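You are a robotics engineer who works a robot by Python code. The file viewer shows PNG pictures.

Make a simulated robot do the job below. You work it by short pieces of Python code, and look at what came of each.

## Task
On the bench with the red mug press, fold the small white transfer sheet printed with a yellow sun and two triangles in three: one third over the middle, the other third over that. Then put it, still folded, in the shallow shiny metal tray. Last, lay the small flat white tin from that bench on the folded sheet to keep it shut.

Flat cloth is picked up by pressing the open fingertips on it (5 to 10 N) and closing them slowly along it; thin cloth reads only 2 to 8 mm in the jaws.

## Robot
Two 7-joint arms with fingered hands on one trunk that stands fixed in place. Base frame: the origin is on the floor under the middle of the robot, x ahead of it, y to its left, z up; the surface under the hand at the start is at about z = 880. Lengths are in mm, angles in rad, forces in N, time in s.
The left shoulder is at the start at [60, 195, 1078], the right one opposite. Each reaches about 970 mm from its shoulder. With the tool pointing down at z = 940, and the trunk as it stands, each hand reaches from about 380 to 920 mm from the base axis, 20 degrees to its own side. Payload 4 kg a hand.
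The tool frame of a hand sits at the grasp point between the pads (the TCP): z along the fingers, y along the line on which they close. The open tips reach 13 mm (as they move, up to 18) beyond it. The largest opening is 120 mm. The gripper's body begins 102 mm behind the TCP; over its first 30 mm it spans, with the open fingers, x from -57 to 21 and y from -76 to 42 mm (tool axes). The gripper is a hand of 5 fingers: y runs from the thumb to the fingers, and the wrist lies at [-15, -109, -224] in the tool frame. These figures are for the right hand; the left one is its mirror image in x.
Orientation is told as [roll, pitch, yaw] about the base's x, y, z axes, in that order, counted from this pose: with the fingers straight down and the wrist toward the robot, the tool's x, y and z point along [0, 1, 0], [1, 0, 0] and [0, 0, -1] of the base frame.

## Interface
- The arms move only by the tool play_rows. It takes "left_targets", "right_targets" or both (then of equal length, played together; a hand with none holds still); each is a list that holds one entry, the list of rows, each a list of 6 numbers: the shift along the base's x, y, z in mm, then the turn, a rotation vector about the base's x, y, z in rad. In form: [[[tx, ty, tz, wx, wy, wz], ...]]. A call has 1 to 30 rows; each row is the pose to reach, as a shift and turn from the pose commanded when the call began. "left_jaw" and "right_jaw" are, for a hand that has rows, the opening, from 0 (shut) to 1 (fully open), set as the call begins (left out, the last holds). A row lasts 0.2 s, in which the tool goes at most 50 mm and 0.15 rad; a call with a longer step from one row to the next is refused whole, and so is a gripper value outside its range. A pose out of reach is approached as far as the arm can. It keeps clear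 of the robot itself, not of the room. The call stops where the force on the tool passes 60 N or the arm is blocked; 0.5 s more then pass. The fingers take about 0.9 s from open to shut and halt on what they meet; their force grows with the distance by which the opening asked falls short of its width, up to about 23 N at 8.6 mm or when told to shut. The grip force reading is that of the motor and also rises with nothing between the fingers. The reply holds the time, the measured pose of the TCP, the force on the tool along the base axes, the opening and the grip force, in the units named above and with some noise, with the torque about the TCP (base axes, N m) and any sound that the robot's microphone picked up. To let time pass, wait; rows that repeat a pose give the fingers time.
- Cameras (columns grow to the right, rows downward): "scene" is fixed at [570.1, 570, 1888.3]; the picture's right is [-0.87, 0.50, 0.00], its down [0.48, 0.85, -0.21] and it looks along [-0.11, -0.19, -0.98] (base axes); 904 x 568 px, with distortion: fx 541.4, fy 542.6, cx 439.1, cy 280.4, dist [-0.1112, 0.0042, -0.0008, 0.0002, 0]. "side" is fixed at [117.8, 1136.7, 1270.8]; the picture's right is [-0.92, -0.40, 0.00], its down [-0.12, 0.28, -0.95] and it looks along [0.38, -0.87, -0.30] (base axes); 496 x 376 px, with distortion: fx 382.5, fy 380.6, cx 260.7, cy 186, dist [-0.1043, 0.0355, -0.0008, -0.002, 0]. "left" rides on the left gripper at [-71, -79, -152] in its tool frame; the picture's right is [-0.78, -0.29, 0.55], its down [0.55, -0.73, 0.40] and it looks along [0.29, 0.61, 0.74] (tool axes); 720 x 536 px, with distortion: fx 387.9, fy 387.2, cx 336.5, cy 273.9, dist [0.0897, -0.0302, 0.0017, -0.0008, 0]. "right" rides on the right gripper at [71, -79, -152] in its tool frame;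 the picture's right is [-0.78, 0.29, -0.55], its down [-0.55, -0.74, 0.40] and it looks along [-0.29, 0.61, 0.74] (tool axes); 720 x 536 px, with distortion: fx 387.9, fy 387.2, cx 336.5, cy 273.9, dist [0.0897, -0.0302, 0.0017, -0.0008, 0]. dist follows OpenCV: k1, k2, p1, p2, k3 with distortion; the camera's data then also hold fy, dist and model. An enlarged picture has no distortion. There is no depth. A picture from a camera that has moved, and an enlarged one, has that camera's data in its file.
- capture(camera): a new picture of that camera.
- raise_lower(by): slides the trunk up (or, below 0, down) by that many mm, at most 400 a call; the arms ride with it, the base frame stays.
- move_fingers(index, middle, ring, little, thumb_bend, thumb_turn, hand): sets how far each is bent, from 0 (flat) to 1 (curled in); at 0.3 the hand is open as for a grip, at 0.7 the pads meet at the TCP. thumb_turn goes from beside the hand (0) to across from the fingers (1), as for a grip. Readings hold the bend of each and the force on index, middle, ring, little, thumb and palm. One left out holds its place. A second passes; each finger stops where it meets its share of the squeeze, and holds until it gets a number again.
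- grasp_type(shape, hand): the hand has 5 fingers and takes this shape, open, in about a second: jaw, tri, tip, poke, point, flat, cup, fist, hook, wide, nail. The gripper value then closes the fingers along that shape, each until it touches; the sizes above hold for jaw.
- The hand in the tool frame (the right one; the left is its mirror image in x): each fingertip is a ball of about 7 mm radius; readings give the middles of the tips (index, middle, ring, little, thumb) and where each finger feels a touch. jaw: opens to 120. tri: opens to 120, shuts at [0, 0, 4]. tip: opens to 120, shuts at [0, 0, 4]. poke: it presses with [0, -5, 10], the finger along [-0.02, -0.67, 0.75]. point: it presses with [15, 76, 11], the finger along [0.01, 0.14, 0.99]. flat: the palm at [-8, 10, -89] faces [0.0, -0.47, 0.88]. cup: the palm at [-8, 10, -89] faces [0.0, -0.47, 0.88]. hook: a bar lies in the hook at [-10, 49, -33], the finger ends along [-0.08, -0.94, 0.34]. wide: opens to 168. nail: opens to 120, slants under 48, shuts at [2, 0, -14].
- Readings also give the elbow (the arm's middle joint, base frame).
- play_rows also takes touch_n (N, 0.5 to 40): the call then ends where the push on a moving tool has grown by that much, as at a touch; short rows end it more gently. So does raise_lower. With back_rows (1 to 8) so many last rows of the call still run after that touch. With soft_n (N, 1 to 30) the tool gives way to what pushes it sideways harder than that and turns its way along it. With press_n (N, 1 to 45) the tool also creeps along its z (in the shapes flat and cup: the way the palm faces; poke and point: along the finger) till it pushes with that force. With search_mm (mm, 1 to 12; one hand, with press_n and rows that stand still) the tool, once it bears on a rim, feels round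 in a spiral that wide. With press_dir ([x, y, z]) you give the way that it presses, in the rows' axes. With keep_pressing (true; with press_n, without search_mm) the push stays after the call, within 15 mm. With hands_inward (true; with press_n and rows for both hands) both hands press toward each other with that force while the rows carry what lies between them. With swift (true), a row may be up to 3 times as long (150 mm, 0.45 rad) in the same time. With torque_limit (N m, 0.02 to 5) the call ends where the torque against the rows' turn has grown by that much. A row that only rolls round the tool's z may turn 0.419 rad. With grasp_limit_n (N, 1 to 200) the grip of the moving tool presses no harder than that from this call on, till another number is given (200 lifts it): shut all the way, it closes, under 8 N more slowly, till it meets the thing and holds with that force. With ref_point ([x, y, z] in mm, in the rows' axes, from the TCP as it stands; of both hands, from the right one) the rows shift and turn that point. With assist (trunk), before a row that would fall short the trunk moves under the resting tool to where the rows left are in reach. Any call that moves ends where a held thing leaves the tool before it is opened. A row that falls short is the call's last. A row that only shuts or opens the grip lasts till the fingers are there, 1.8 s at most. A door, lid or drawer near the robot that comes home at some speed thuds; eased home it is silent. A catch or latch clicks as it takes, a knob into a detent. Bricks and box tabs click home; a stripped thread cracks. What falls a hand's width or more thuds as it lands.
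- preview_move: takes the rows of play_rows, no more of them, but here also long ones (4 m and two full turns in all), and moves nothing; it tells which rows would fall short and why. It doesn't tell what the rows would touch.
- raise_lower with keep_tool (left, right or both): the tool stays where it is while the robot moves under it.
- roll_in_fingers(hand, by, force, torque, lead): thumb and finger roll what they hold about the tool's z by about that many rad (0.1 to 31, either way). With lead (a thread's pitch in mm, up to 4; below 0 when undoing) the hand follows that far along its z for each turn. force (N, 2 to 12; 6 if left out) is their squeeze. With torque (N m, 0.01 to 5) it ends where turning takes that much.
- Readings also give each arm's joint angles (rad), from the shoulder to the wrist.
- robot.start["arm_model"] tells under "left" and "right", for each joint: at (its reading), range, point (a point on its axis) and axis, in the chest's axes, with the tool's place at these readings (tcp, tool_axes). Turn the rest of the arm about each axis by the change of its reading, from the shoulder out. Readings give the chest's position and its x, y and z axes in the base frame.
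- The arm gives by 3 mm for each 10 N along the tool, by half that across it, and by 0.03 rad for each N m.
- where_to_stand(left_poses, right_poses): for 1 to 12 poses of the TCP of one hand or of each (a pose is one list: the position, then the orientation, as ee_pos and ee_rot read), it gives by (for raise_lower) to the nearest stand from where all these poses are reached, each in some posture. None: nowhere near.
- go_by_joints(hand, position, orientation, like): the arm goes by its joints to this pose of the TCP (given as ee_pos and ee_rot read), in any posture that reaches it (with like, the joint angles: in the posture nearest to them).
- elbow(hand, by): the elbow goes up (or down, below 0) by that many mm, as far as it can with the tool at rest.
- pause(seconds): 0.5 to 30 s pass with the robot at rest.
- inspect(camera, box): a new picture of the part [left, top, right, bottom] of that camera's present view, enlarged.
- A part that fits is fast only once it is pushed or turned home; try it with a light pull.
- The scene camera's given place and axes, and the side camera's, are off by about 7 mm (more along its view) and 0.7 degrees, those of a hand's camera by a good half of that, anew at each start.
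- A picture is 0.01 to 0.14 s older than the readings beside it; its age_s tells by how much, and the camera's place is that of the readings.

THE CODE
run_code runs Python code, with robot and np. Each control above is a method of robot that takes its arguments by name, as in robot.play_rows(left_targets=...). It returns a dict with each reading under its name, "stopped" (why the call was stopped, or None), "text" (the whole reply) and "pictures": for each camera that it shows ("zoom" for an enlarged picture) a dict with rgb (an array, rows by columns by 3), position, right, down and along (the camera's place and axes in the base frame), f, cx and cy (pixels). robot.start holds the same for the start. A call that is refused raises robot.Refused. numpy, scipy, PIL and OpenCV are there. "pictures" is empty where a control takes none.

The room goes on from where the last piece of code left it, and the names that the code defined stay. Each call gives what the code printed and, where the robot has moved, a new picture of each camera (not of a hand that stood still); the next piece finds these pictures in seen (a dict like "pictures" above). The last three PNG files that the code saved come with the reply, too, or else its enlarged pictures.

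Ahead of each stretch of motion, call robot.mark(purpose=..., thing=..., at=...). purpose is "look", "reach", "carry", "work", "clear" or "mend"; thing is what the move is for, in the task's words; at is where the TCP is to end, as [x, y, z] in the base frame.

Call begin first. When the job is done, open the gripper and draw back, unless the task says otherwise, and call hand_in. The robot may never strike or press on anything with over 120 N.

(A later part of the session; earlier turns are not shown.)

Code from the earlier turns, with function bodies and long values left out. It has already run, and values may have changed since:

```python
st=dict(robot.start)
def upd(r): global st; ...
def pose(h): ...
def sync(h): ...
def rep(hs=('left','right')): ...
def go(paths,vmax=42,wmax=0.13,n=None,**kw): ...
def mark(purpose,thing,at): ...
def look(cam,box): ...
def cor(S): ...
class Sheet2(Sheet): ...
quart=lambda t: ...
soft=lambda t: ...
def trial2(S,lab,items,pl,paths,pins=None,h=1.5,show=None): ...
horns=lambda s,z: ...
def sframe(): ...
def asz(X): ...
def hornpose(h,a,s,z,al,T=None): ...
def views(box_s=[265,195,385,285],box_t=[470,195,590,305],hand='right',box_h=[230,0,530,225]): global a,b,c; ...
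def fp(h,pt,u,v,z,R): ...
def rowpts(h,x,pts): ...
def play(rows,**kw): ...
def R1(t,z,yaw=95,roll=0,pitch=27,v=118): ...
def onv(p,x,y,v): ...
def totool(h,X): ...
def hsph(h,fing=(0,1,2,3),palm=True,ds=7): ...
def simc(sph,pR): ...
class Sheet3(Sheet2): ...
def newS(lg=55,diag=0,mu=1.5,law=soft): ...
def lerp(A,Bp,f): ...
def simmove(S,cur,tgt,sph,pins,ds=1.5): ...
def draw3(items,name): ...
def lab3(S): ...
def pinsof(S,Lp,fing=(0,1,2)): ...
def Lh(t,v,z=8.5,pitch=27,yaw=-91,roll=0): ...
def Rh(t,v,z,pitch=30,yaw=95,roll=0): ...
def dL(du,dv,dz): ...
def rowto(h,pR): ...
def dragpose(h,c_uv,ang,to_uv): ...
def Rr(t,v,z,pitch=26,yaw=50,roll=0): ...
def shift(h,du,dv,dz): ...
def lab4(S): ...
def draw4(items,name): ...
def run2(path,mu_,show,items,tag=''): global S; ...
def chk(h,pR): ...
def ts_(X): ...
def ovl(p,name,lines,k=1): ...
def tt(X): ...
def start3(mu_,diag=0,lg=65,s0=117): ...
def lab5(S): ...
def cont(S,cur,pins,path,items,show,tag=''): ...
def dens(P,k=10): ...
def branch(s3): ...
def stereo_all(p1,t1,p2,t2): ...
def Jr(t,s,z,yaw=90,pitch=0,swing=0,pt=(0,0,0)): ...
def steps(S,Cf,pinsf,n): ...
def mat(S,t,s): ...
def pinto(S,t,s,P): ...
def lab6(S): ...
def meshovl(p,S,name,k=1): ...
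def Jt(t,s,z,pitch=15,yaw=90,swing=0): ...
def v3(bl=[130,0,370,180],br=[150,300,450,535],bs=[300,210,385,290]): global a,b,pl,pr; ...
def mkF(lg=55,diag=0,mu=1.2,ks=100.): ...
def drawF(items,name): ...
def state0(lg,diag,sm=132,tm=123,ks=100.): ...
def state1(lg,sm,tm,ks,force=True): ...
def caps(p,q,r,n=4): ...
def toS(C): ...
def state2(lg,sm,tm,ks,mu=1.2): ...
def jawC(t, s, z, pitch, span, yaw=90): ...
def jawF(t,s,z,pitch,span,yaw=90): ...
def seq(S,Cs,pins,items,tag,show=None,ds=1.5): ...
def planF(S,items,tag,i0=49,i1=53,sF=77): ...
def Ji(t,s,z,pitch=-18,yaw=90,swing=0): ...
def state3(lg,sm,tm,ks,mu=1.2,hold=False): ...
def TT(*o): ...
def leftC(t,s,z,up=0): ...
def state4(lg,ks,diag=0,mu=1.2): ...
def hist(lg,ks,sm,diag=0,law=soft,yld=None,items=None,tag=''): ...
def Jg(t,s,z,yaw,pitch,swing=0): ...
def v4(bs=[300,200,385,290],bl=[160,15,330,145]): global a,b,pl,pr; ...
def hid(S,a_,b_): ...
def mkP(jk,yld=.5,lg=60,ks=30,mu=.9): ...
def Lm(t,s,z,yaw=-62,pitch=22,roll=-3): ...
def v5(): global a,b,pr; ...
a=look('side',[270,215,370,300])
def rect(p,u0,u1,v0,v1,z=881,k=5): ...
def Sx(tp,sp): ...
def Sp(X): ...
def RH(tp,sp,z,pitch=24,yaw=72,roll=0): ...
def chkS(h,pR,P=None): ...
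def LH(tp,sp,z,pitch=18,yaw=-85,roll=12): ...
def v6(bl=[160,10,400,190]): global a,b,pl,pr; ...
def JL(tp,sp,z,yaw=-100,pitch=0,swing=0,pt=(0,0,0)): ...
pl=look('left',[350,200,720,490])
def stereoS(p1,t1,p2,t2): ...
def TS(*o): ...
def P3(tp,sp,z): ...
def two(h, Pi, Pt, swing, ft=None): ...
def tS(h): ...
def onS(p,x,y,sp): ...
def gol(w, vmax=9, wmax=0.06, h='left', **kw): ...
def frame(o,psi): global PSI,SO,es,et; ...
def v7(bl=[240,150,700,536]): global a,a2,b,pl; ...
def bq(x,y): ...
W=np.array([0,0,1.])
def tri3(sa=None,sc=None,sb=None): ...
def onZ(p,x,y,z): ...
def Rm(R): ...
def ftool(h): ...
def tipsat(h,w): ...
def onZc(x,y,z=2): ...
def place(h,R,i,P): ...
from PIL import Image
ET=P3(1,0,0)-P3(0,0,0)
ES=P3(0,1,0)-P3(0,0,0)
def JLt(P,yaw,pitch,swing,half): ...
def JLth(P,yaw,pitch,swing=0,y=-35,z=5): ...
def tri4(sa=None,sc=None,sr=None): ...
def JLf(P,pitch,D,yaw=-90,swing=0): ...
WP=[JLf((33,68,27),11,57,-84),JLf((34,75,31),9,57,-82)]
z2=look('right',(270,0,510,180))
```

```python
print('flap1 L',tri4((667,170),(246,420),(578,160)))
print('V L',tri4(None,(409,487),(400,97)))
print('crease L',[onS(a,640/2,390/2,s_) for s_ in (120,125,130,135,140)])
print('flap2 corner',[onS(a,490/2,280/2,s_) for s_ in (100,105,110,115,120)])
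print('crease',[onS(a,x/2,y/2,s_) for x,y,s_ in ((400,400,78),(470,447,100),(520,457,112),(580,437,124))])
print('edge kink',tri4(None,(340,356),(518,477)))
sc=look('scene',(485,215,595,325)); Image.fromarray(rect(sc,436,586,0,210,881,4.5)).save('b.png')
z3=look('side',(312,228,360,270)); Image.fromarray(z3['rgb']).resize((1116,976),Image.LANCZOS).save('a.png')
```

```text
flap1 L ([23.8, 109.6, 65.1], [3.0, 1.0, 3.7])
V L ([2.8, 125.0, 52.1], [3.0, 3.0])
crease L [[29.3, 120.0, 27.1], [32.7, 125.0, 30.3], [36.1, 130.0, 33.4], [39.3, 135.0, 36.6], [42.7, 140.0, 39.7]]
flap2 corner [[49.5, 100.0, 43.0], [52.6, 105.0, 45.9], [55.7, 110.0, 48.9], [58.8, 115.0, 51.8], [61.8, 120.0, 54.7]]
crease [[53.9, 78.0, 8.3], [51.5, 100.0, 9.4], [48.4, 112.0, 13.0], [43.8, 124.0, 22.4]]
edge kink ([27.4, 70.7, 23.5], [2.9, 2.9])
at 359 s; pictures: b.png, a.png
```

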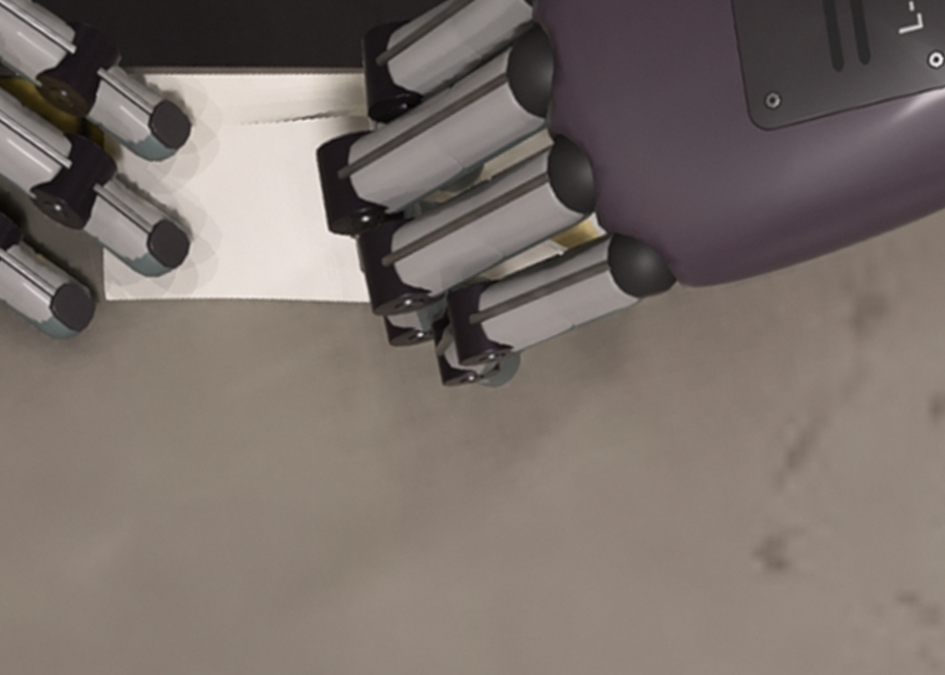

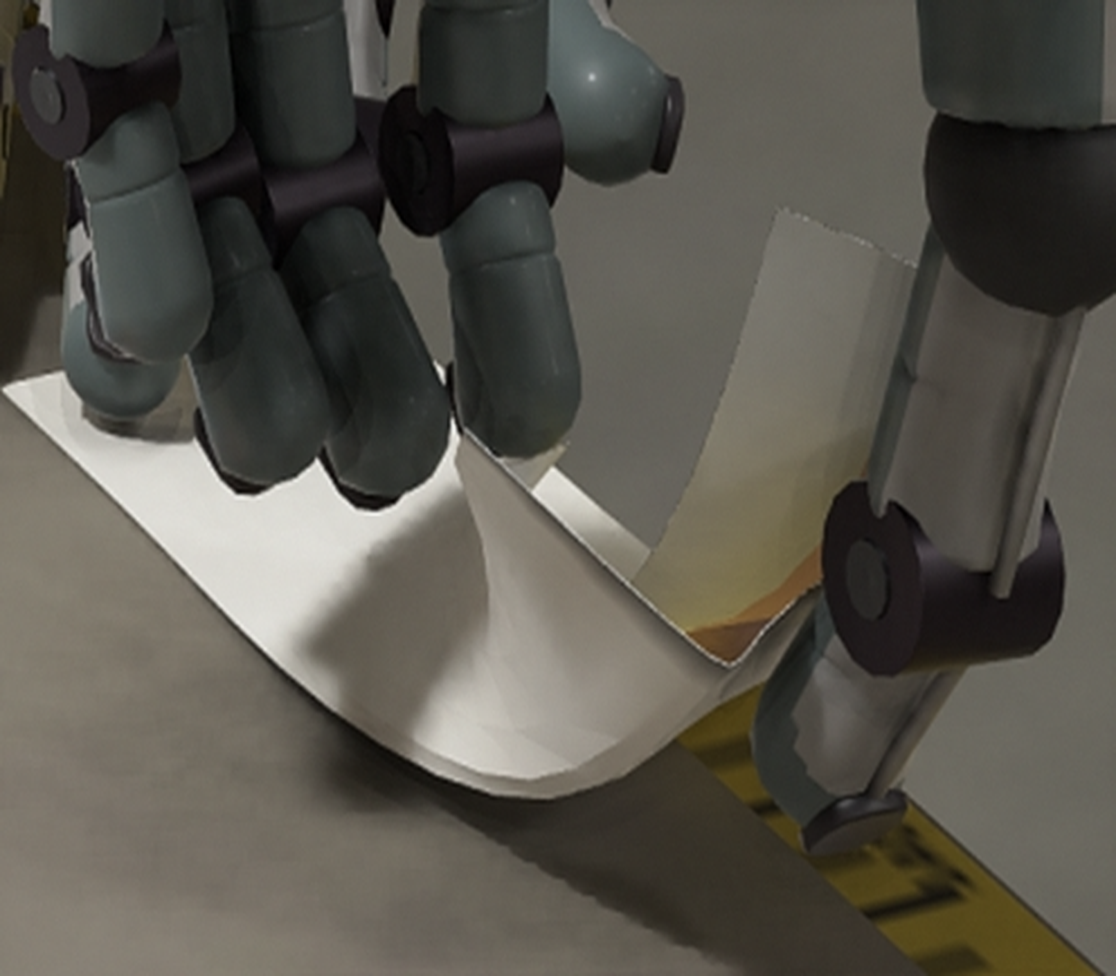

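```python
WP=[JLf((38,75,23),4,57,-79),JLf((38,82,20),1,57,-78)]
for w_ in WP: print(tipsat('left',w_).tolist())
gol(WP,vmax=4,wmax=0.05)
rep(['left']); print(tS('left'))
v7()
z2=look('right',(270,0,510,180)); Image.fromarray(z2['rgb']).resize((1080,810),Image.LANCZOS).save('b.png')
```

```text
[[32.2, 74.1, 23.6], [49.0, 76.0, 22.9], [64.8, 80.7, 28.2], [79.7, 82.4, 42.9], [25.0, 131.9, 19.4]]
[[32.3, 81.0, 20.6], [48.9, 83.2, 19.8], [64.7, 87.9, 25.2], [79.9, 89.1, 39.8], [23.9, 138.8, 19.5]]
t 360.3 stopped None
left uvz [486.3 134.1 907.1] rot [-0.004, -0.023, -0.575] F [ 0.  -0.7  0.3] open 42.3 ff [0.1, 0.0, 0.0, 0.1, 0.1, 0.0]
   tips [[485.7, 104.1, 902.3], [503.2, 107.1, 902.5], [519.1, 111.5, 907.9], [534.3, 112.4, 922.4], [479.4, 163.2, 901.9]]
[[32.4, 77.8, 22.3], [49.9, 81.2, 22.5], [65.7, 86.0, 27.9], [80.8, 87.2, 42.4], [24.8, 136.7, 21.9]]
at 360 s; pictures: scene, left, side, a.png, c.png, b.png
```

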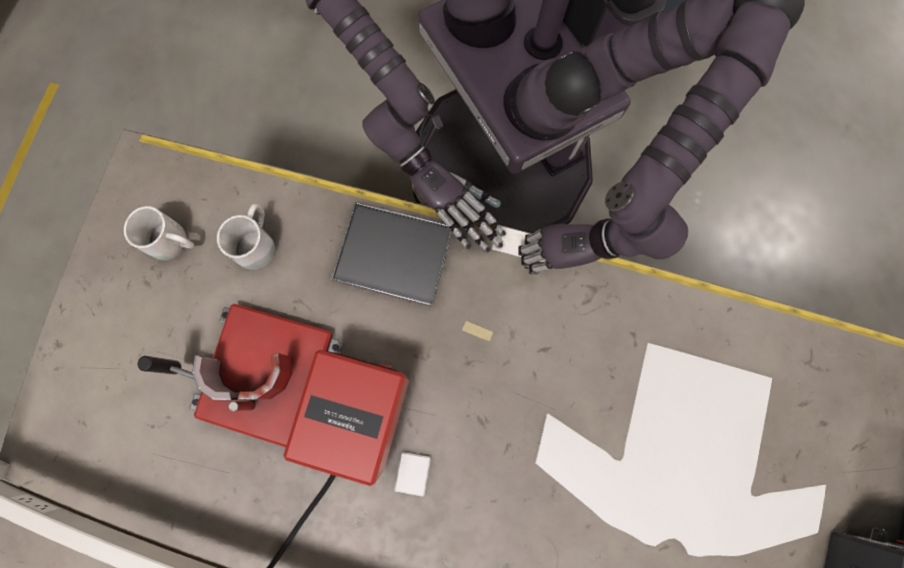

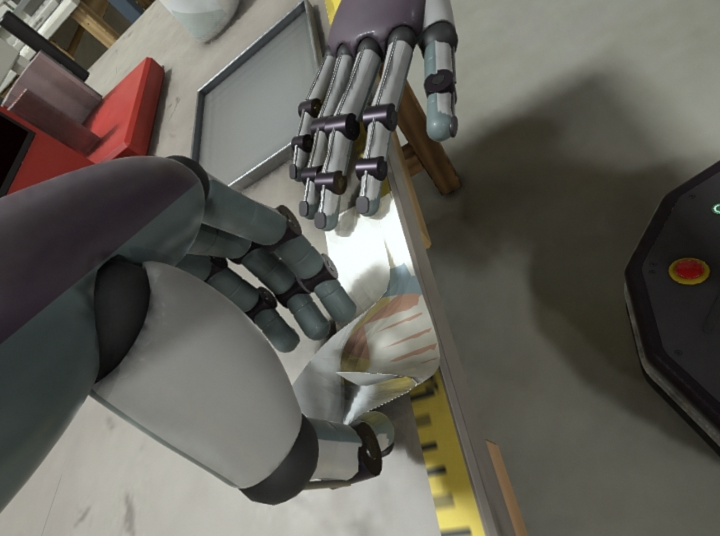

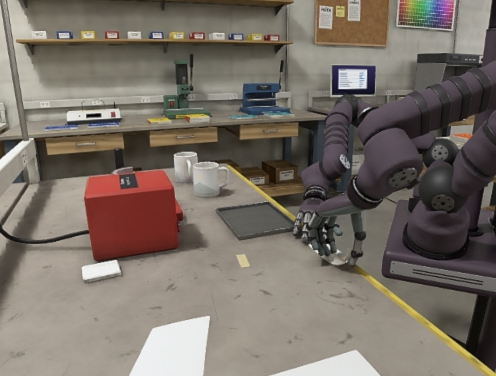

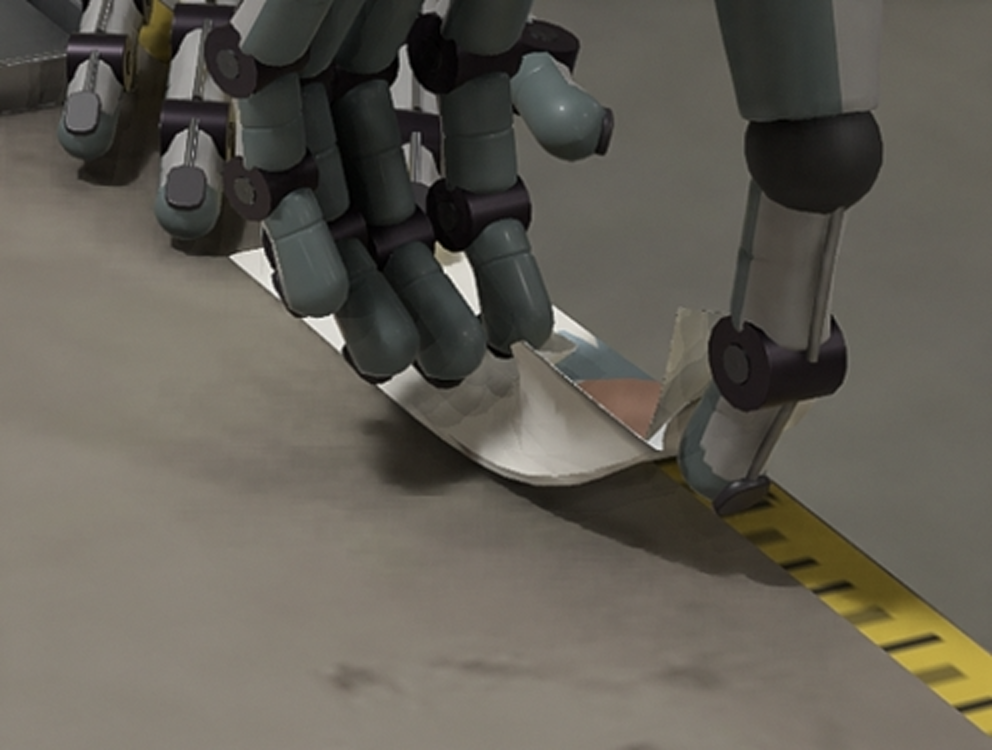

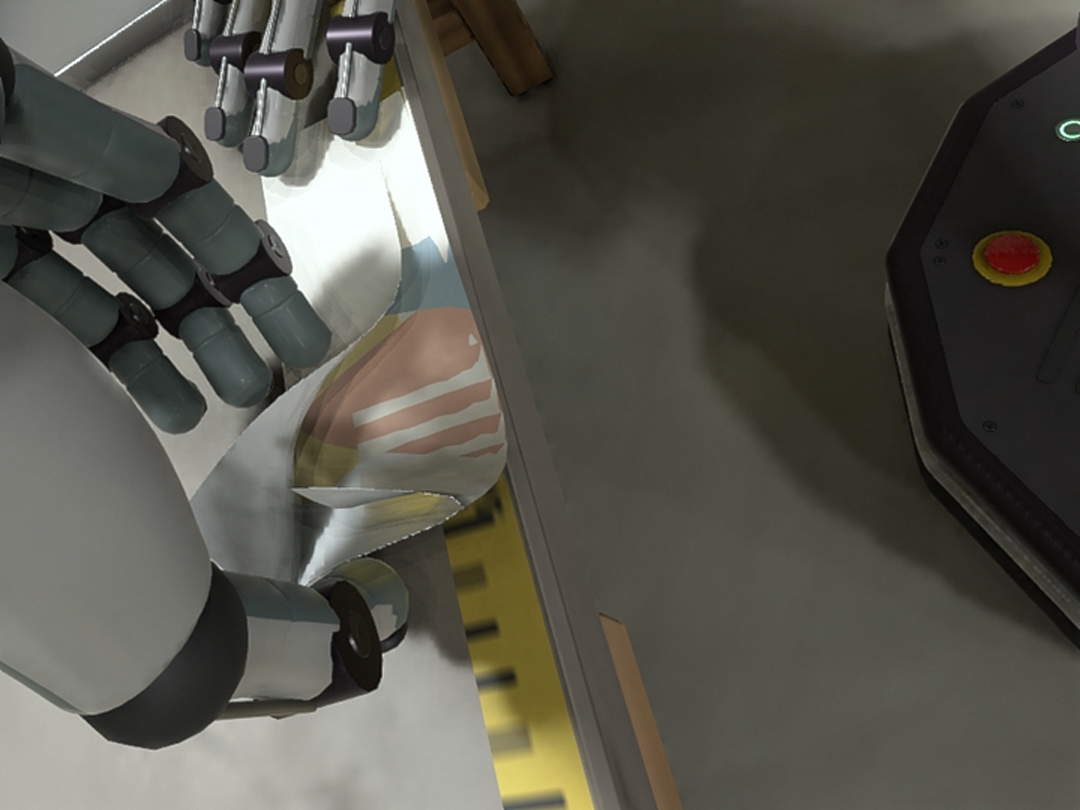

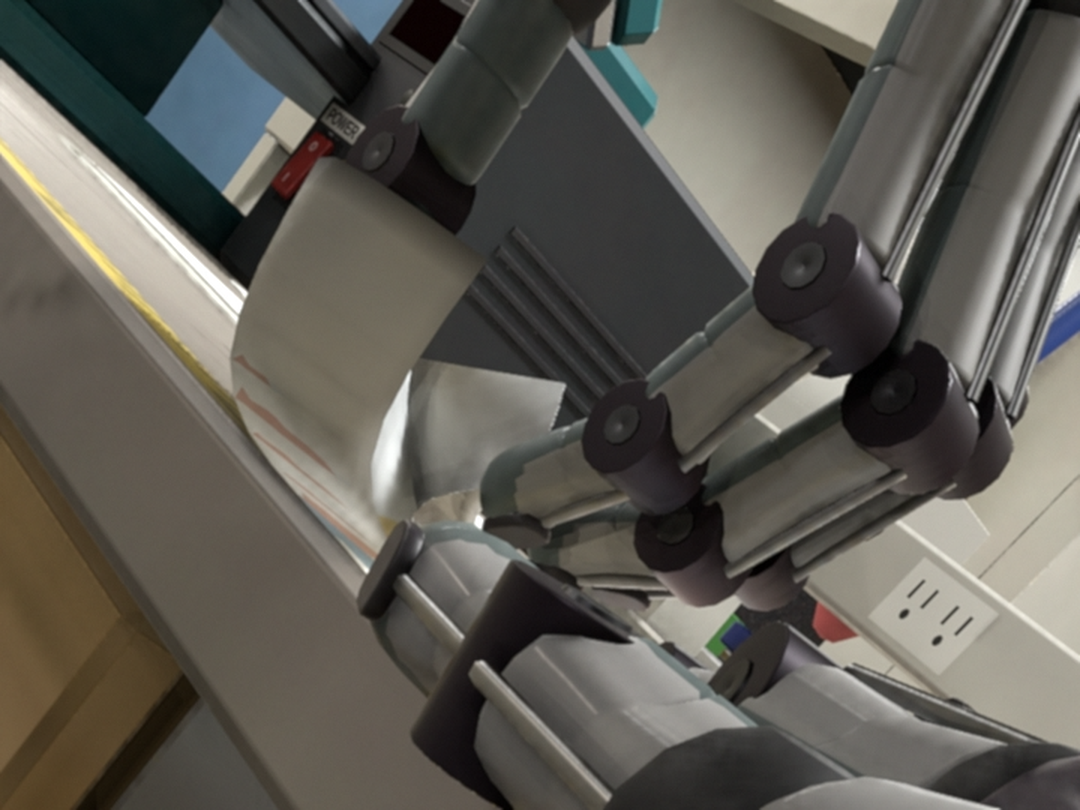

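```python
print('flap1 L',tri4((678,308),(292,488),(483,262)))
print('V L',tri4(None,(462,505),(332,157)))
print('flap2 corner',tri4((522,342),None,(563,382)))
print('crease L',[onS(a,662/2,450/2,s_) for s_ in (130,135,140,145)])
print('crease',[onS(a,x/2,y/2,s_) for x,y,s_ in ((470,457,98),(540,485,116),(600,478,130))])
e_c=[(398,295),(370,330),(330,362),(280,400),(230,450),(192,497)]
for x,y in e_c: print([onZ(pl,x/1.5,y/1.5,z_).tolist() for z_ in (12,22,32)])
```

```text
flap1 L ([28.2, 121.1, 44.9], [4.0, 1.5, 5.3])
V L ([0.8, 128.8, 39.0], [4.3, 4.3])
flap2 corner ([57.4, 119.0, 42.2], [3.1, 3.1])
crease L [[30.5, 130.0, 20.4], [33.8, 135.0, 23.7], [37.3, 140.0, 27.0], [40.7, 145.0, 30.2]]
crease [[50.2, 98.0, 6.0], [46.3, 116.0, 9.0], [43.0, 130.0, 17.2]]
[[11.5, 70.8, 12.0], [7.5, 77.0, 22.0], [3.6, 83.3, 32.0]]
[[20.3, 77.1, 12.0], [15.8, 82.9, 22.0], [11.3, 88.7, 32.0]]
[[32.3, 81.4, 12.0], [27.0, 87.0, 22.0], [21.8, 92.6, 32.0]]
[[47.5, 86.5, 12.0], [41.4, 91.8, 22.0], [35.2, 97.0, 32.0]]
[[63.7, 94.9, 12.0], [56.5, 99.7, 22.0], [49.3, 104.4, 32.0]]
[[76.3, 103.7, 12.0], [68.3, 107.9, 22.0], [60.4, 112.0, 32.0]]
at 360 s; pictures: none, as the robot has not moved
```

```python
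print(st['left_bend'])
r=robot.move_fingers(index=0.65,middle=0.66,ring=0.66,little=0.62,hand='left'); upd(r)
rep(['left']); print(tS('left'),st['left_bend'])
v7()
z2=look('right',(270,0,510,180)); Image.fromarray(z2['rgb']).resize((1080,810),Image.LANCZOS).save('b.png')
```

```text
[0.55, 0.55, 0.56, 0.56, 0.56, 1.0]
t 361.9 stopped None
left uvz [486.2 133.8 907.3] rot [-0.003, -0.022, -0.576] F [-0.4 -1.6  1.6] open 42.5 ff [0.0, 0.1, 0.1, 0.1, 0.1, 0.0]
   tips [[484.9, 106.4, 902.4], [500.2, 122.6, 901.7], [517.0, 124.7, 907.7], [531.3, 120.4, 922.3], [479.8, 163.5, 902.1]]
[[31.6, 80.1, 22.4], [46.5, 96.6, 21.7], [63.3, 99.1, 27.7], [77.7, 95.1, 42.3], [25.2, 137.1, 22.1]] [0.57, 0.65, 0.65, 0.61, 0.55, 1.0]
at 362 s; pictures: scene, right, side, a.png, c.png, b.png
```

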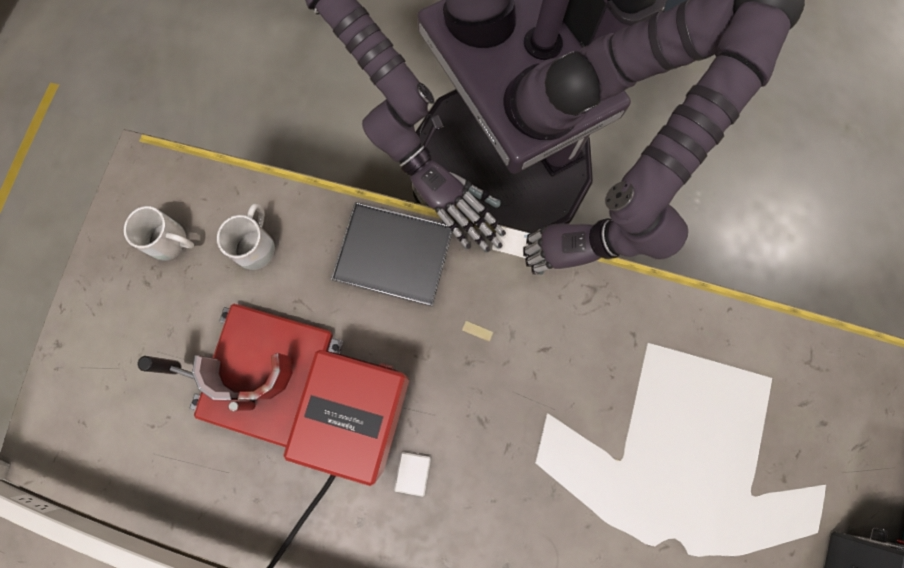

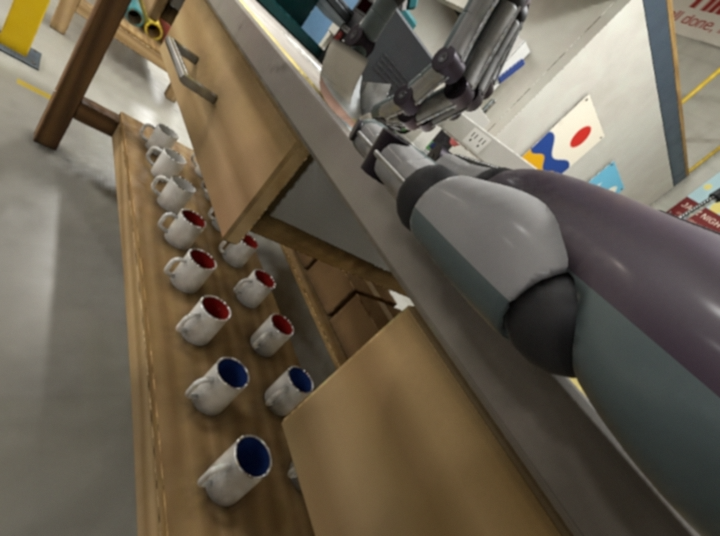

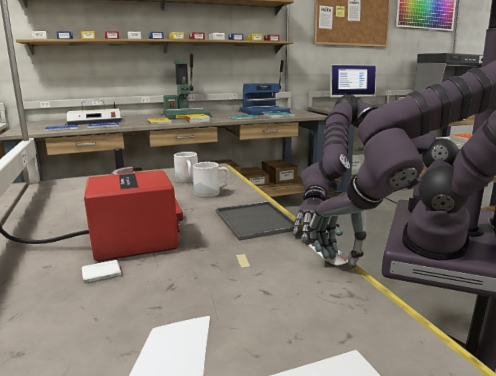

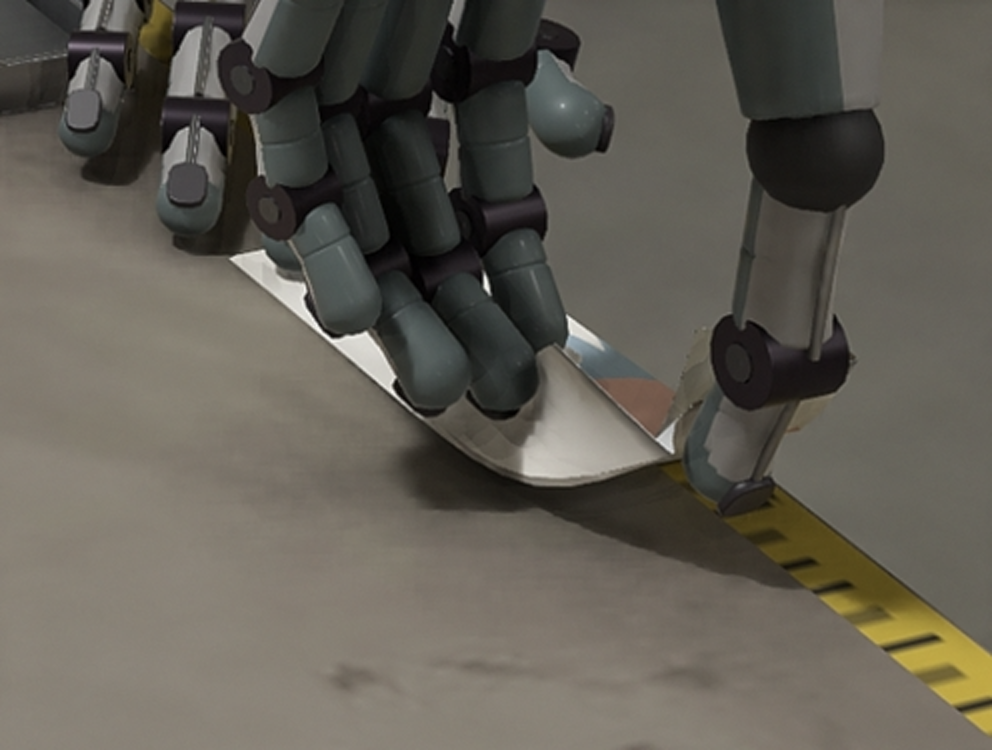

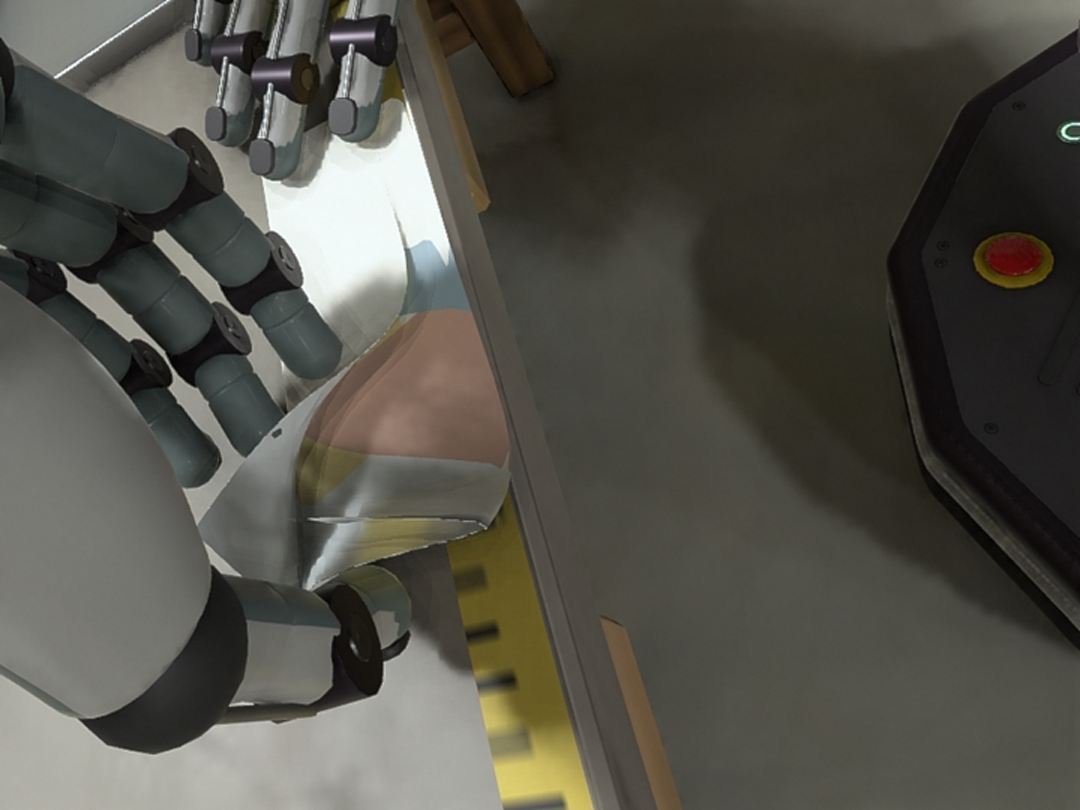

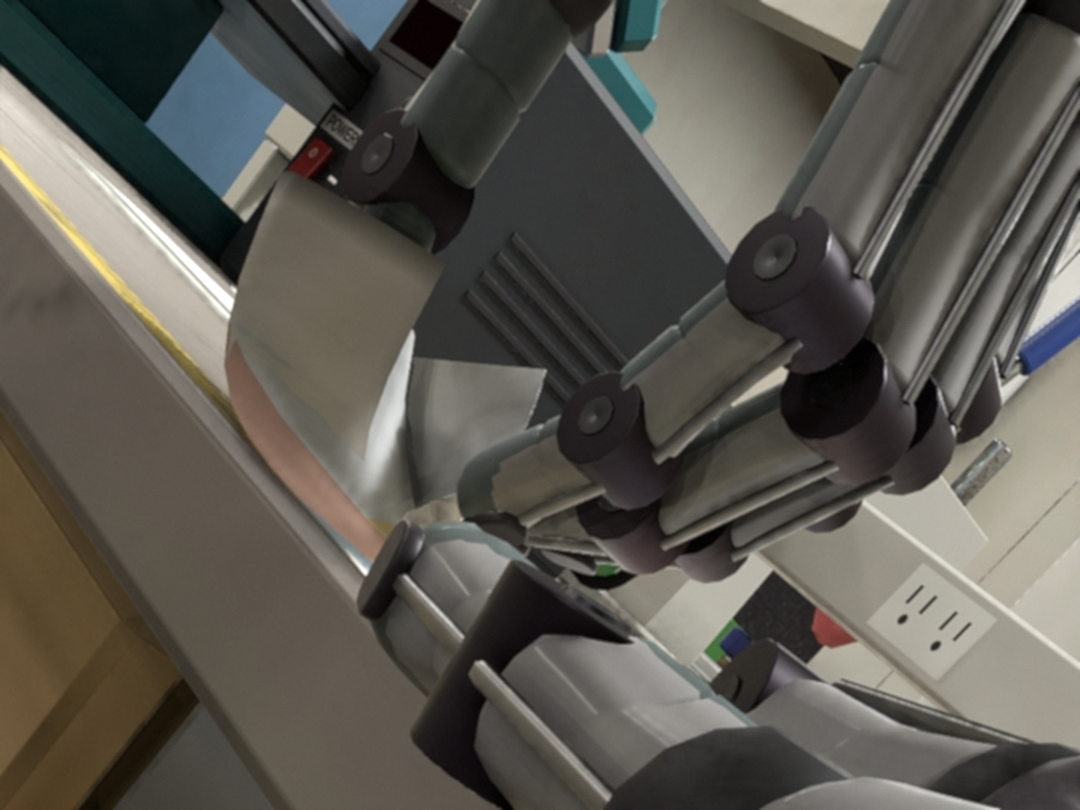

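```python
sync('left')
p_,R_=pose('left')
WP=[(p_+ET*-2+ES*6+W*-5,R_),(p_+ET*-6+ES*12+W*-11,R_)]
gol(WP,vmax=4,wmax=0.05)
rep(['left']); print(tS('left'),st['left_bend'])
v7()
z2=look('right',(270,0,510,180)); Image.fromarray(z2['rgb']).resize((1080,810),Image.LANCZOS).save('b.png')
```

```text
t 363.9 stopped None
left uvz [480.8 145.7 894.8] rot [-0.003, -0.023, -0.576] F [-0.6 -2.4  4.2] open 35.0 ff [0.0, 0.0, 0.0, 0.0, 0.1, 0.0]
   tips [[479.2, 126.2, 888.6], [495.0, 134.7, 890.9], [509.9, 138.1, 894.5], [525.9, 132.3, 909.8], [475.1, 175.1, 890.2]]
[[25.4, 99.8, 8.6], [41.0, 108.6, 10.9], [55.9, 112.3, 14.5], [72.0, 106.9, 29.8], [20.2, 148.5, 10.2]] [0.61, 0.66, 0.66, 0.61, 0.56, 1.0]
at 364 s; pictures: scene, right, left, side, a.png, c.png, b.png
```

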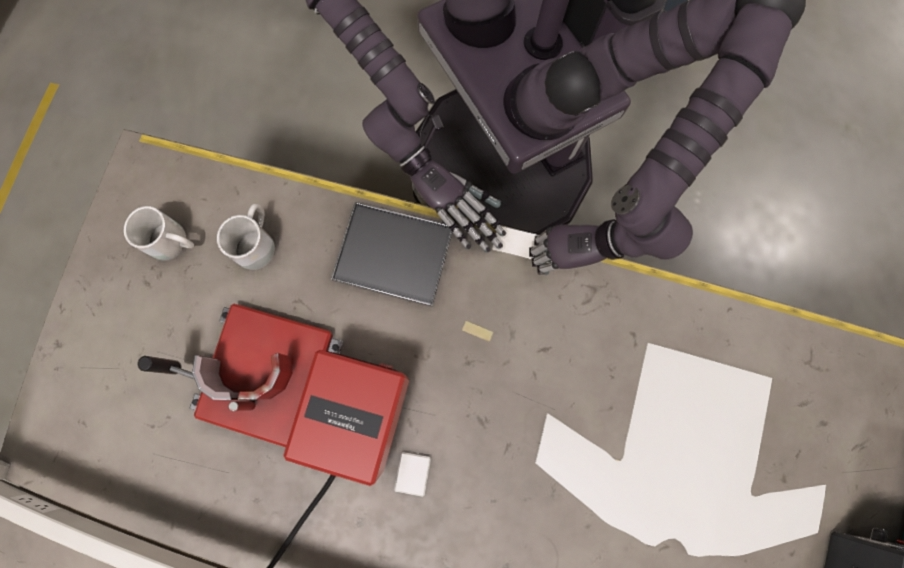

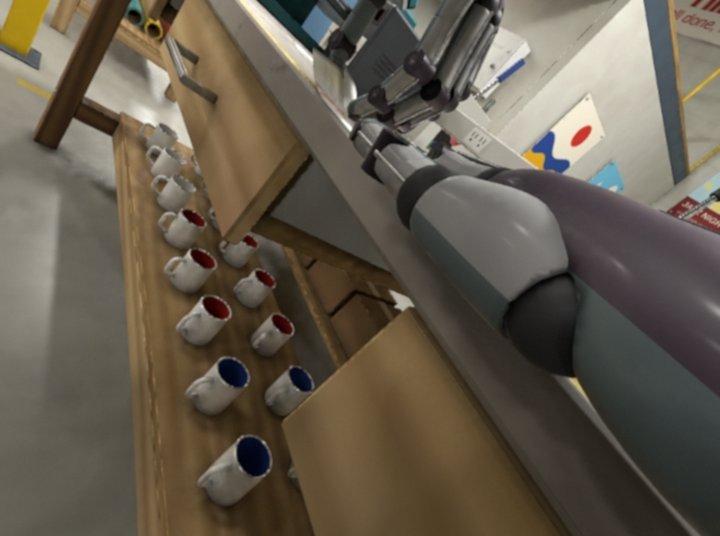

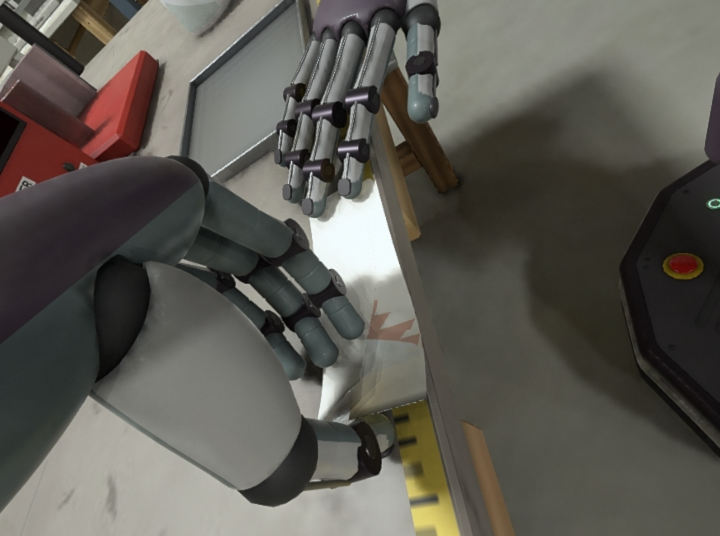

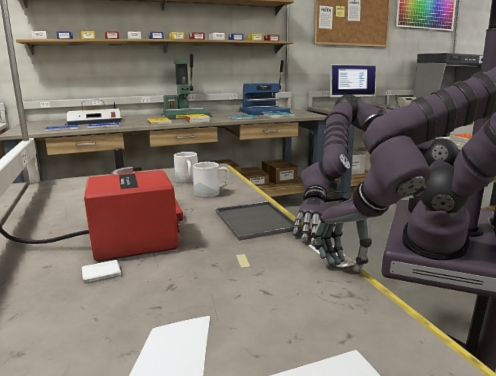

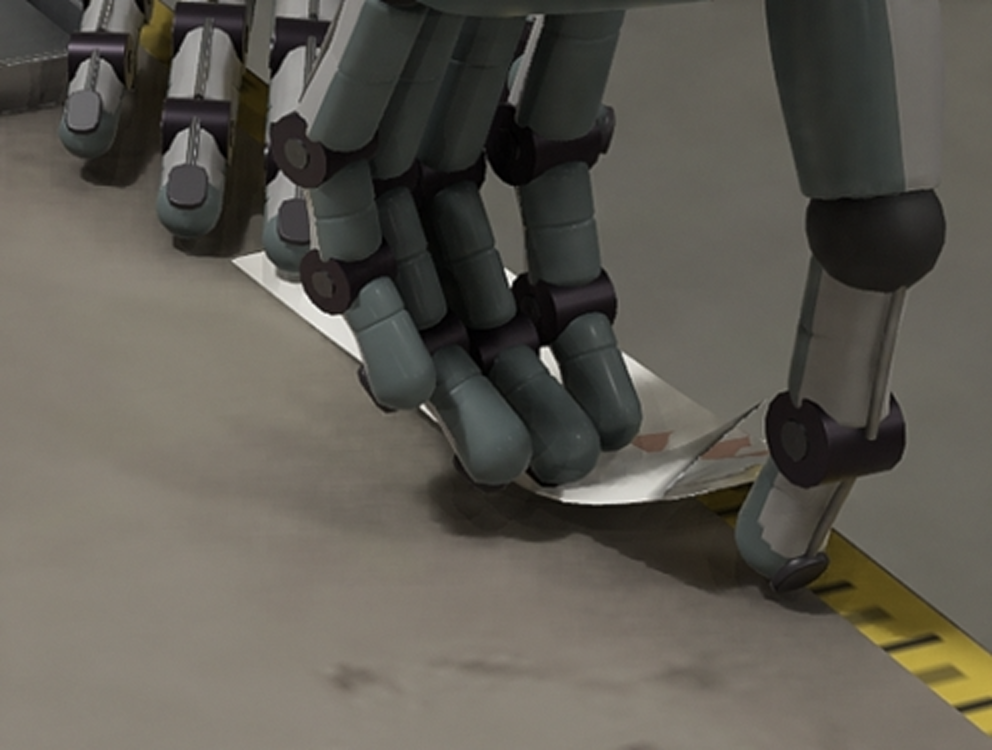

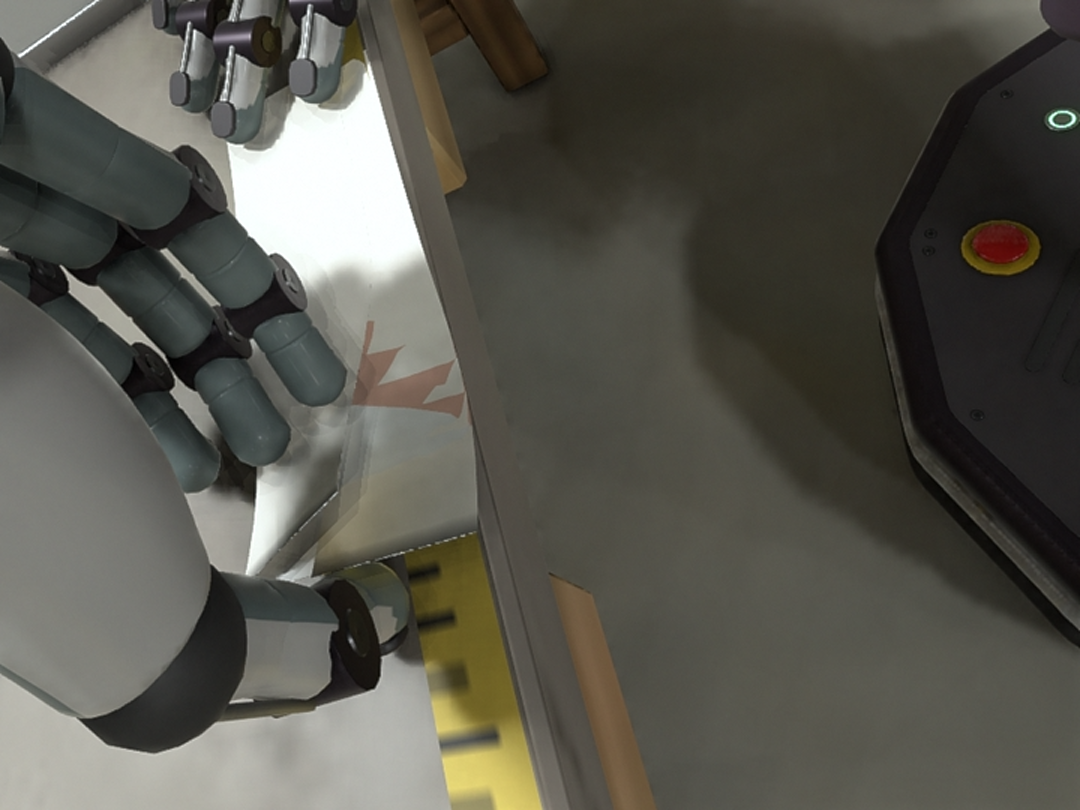

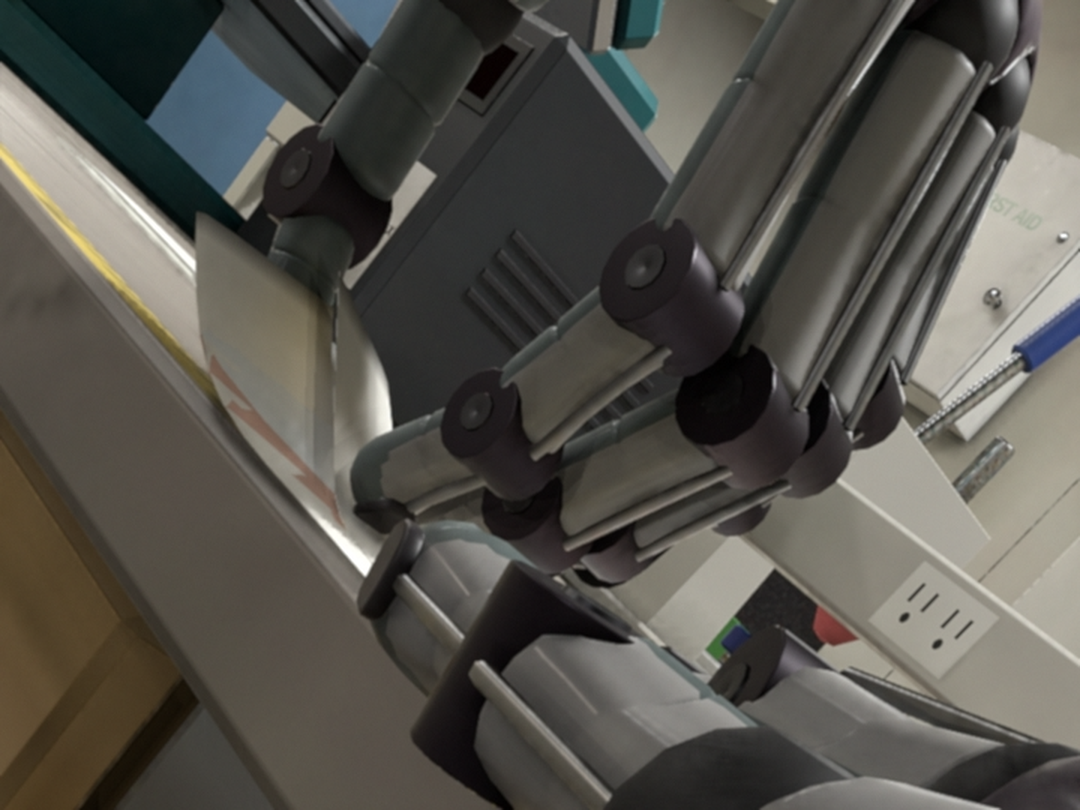

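```python
print('V L',tri4(None,(478,532),(197,212)))
print('crease L',tri4((667,497),(248,572)))
print('flap2 corner',tri4((762,402),(338,490),(343,290)))
print('flap1 corner',tri4(None,(315,577),(335,312)))
print(st['left_fingertips'])
z3=look('side',(325,245,368,278)); Image.fromarray(z3['rgb']).resize((1116,856),Image.LANCZOS).save('a.png')
z3=look('left',(280,330,440,480)); Image.fromarray(z3['rgb']).save('c.png')
```

```text
V L ([-5.7, 144.0, 20.8], [2.3, 2.3])
crease L ([39.7, 143.7, 21.7], [1.9, 1.9])
flap2 corner ([16.0, 132.8, 28.7], [3.0, 1.2, 4.0])
flap1 corner ([26.8, 145.5, 24.3], [2.4, 2.4])
[[-5.6, 18.6, 6.6], [11.6, 13.6, 4.2], [26.9, 13.4, 0.5], [41.3, 22.8, -14.6], [0.5, -30.1, 3.9]]
at 364 s; pictures: a.png, c.png
```

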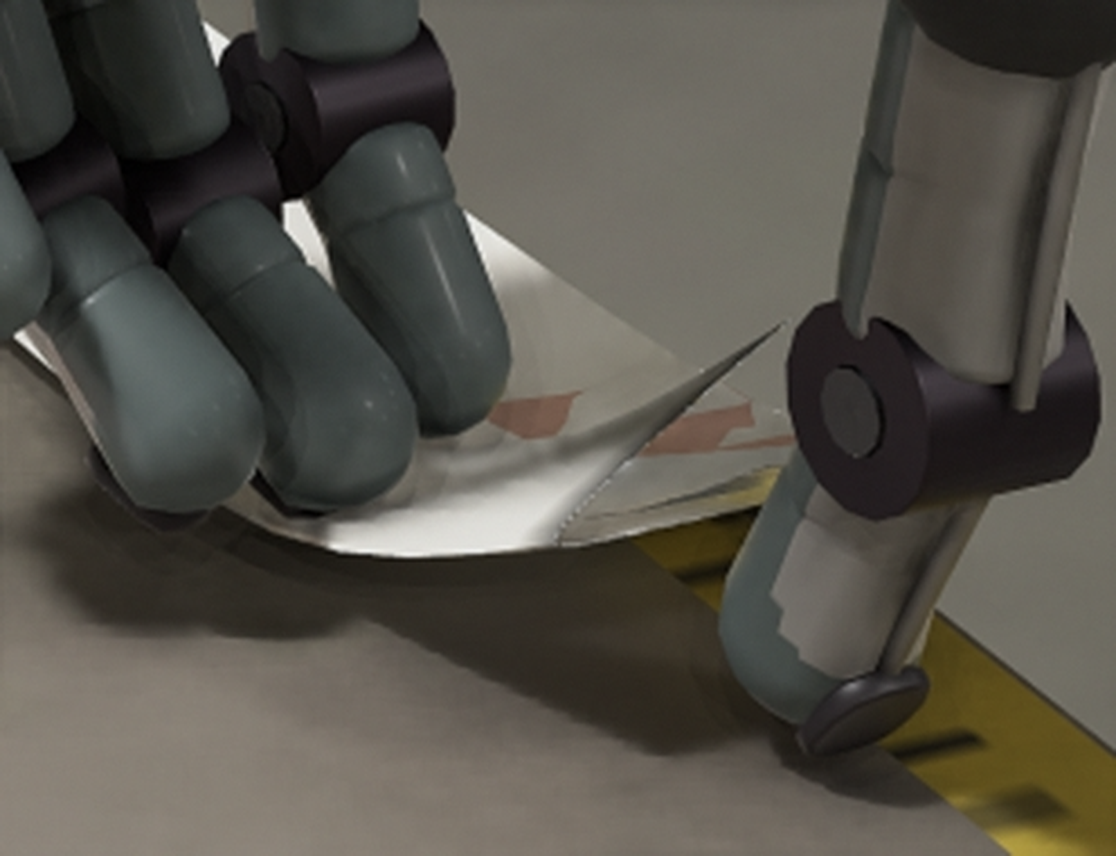

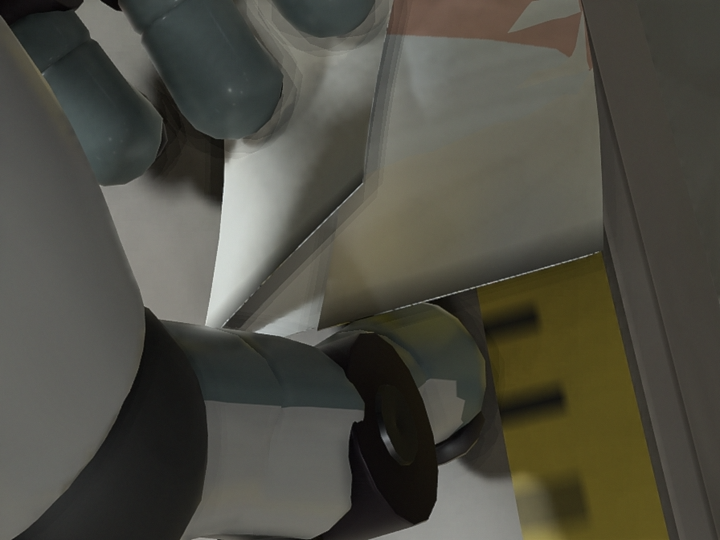

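```python
p_,R_=pose('left'); Et=Rm(R_).T@(P3(20,144.5,23)-p_); print(Et)
sync('left')
WP=[JL(22,143.5,28,yaw=-82,pitch=9,pt=tuple(Et)),JL(24,142,33,yaw=-86,pitch=17,pt=tuple(Et))]
for w_ in WP: print(tipsat('left',w_).tolist())
gol(WP,vmax=5,wmax=0.06)
print(tS('left'))
# half shut, thumb tip goes under
w_=JLth((26,135,24),-88,22,y=-17.5,z=4.5)
go({'left':[w_]},n=3,left_jaw=0.17)
r=play({'left':np.zeros((2,6))})
rep(['left']); print(tS('left'),st['left_bend'])
v7()
z2=look('right',(270,0,510,180)); Image.fromarray(z2['rgb']).resize((1080,810),Image.LANCZOS).save('b.png')
```

```text
[ -0.7 -25.9  -8.8]
[[24.6, 96.9, 19.8], [40.7, 105.0, 21.3], [55.8, 108.2, 25.0], [71.1, 103.7, 41.4], [22.8, 145.8, 14.8]]
[[23.4, 94.7, 31.3], [40.1, 101.7, 32.1], [55.1, 104.4, 35.6], [69.9, 101.2, 52.8], [25.2, 142.5, 19.6]]
[[23.2, 100.7, 30.1], [40.3, 103.2, 30.4], [55.3, 105.8, 33.9], [70.1, 102.5, 51.1], [25.2, 144.0, 18.3]]
t 367.7 stopped None
left uvz [481.  147.9 911.6] rot [0.003, -0.376, -0.749] F [0.1 0.1 0.4] open 11.5 ff [0.1, 0.0, 0.0, 0.0, 0.0, 0.0]
   tips [[475.7, 137.9, 910.9], [491.2, 138.4, 910.8], [507.8, 145.3, 913.7], [523.2, 148.5, 928.6], [479.4, 162.1, 902.2]]
[[21.7, 111.4, 30.9], [37.2, 112.2, 30.8], [53.6, 119.5, 33.7], [68.9, 123.0, 48.6], [24.8, 135.6, 22.2]] [0.69, 0.69, 0.71, 0.71, 0.64, 1.0]
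at 368 s; pictures: scene, left, side, a.png, c.png, b.png
```

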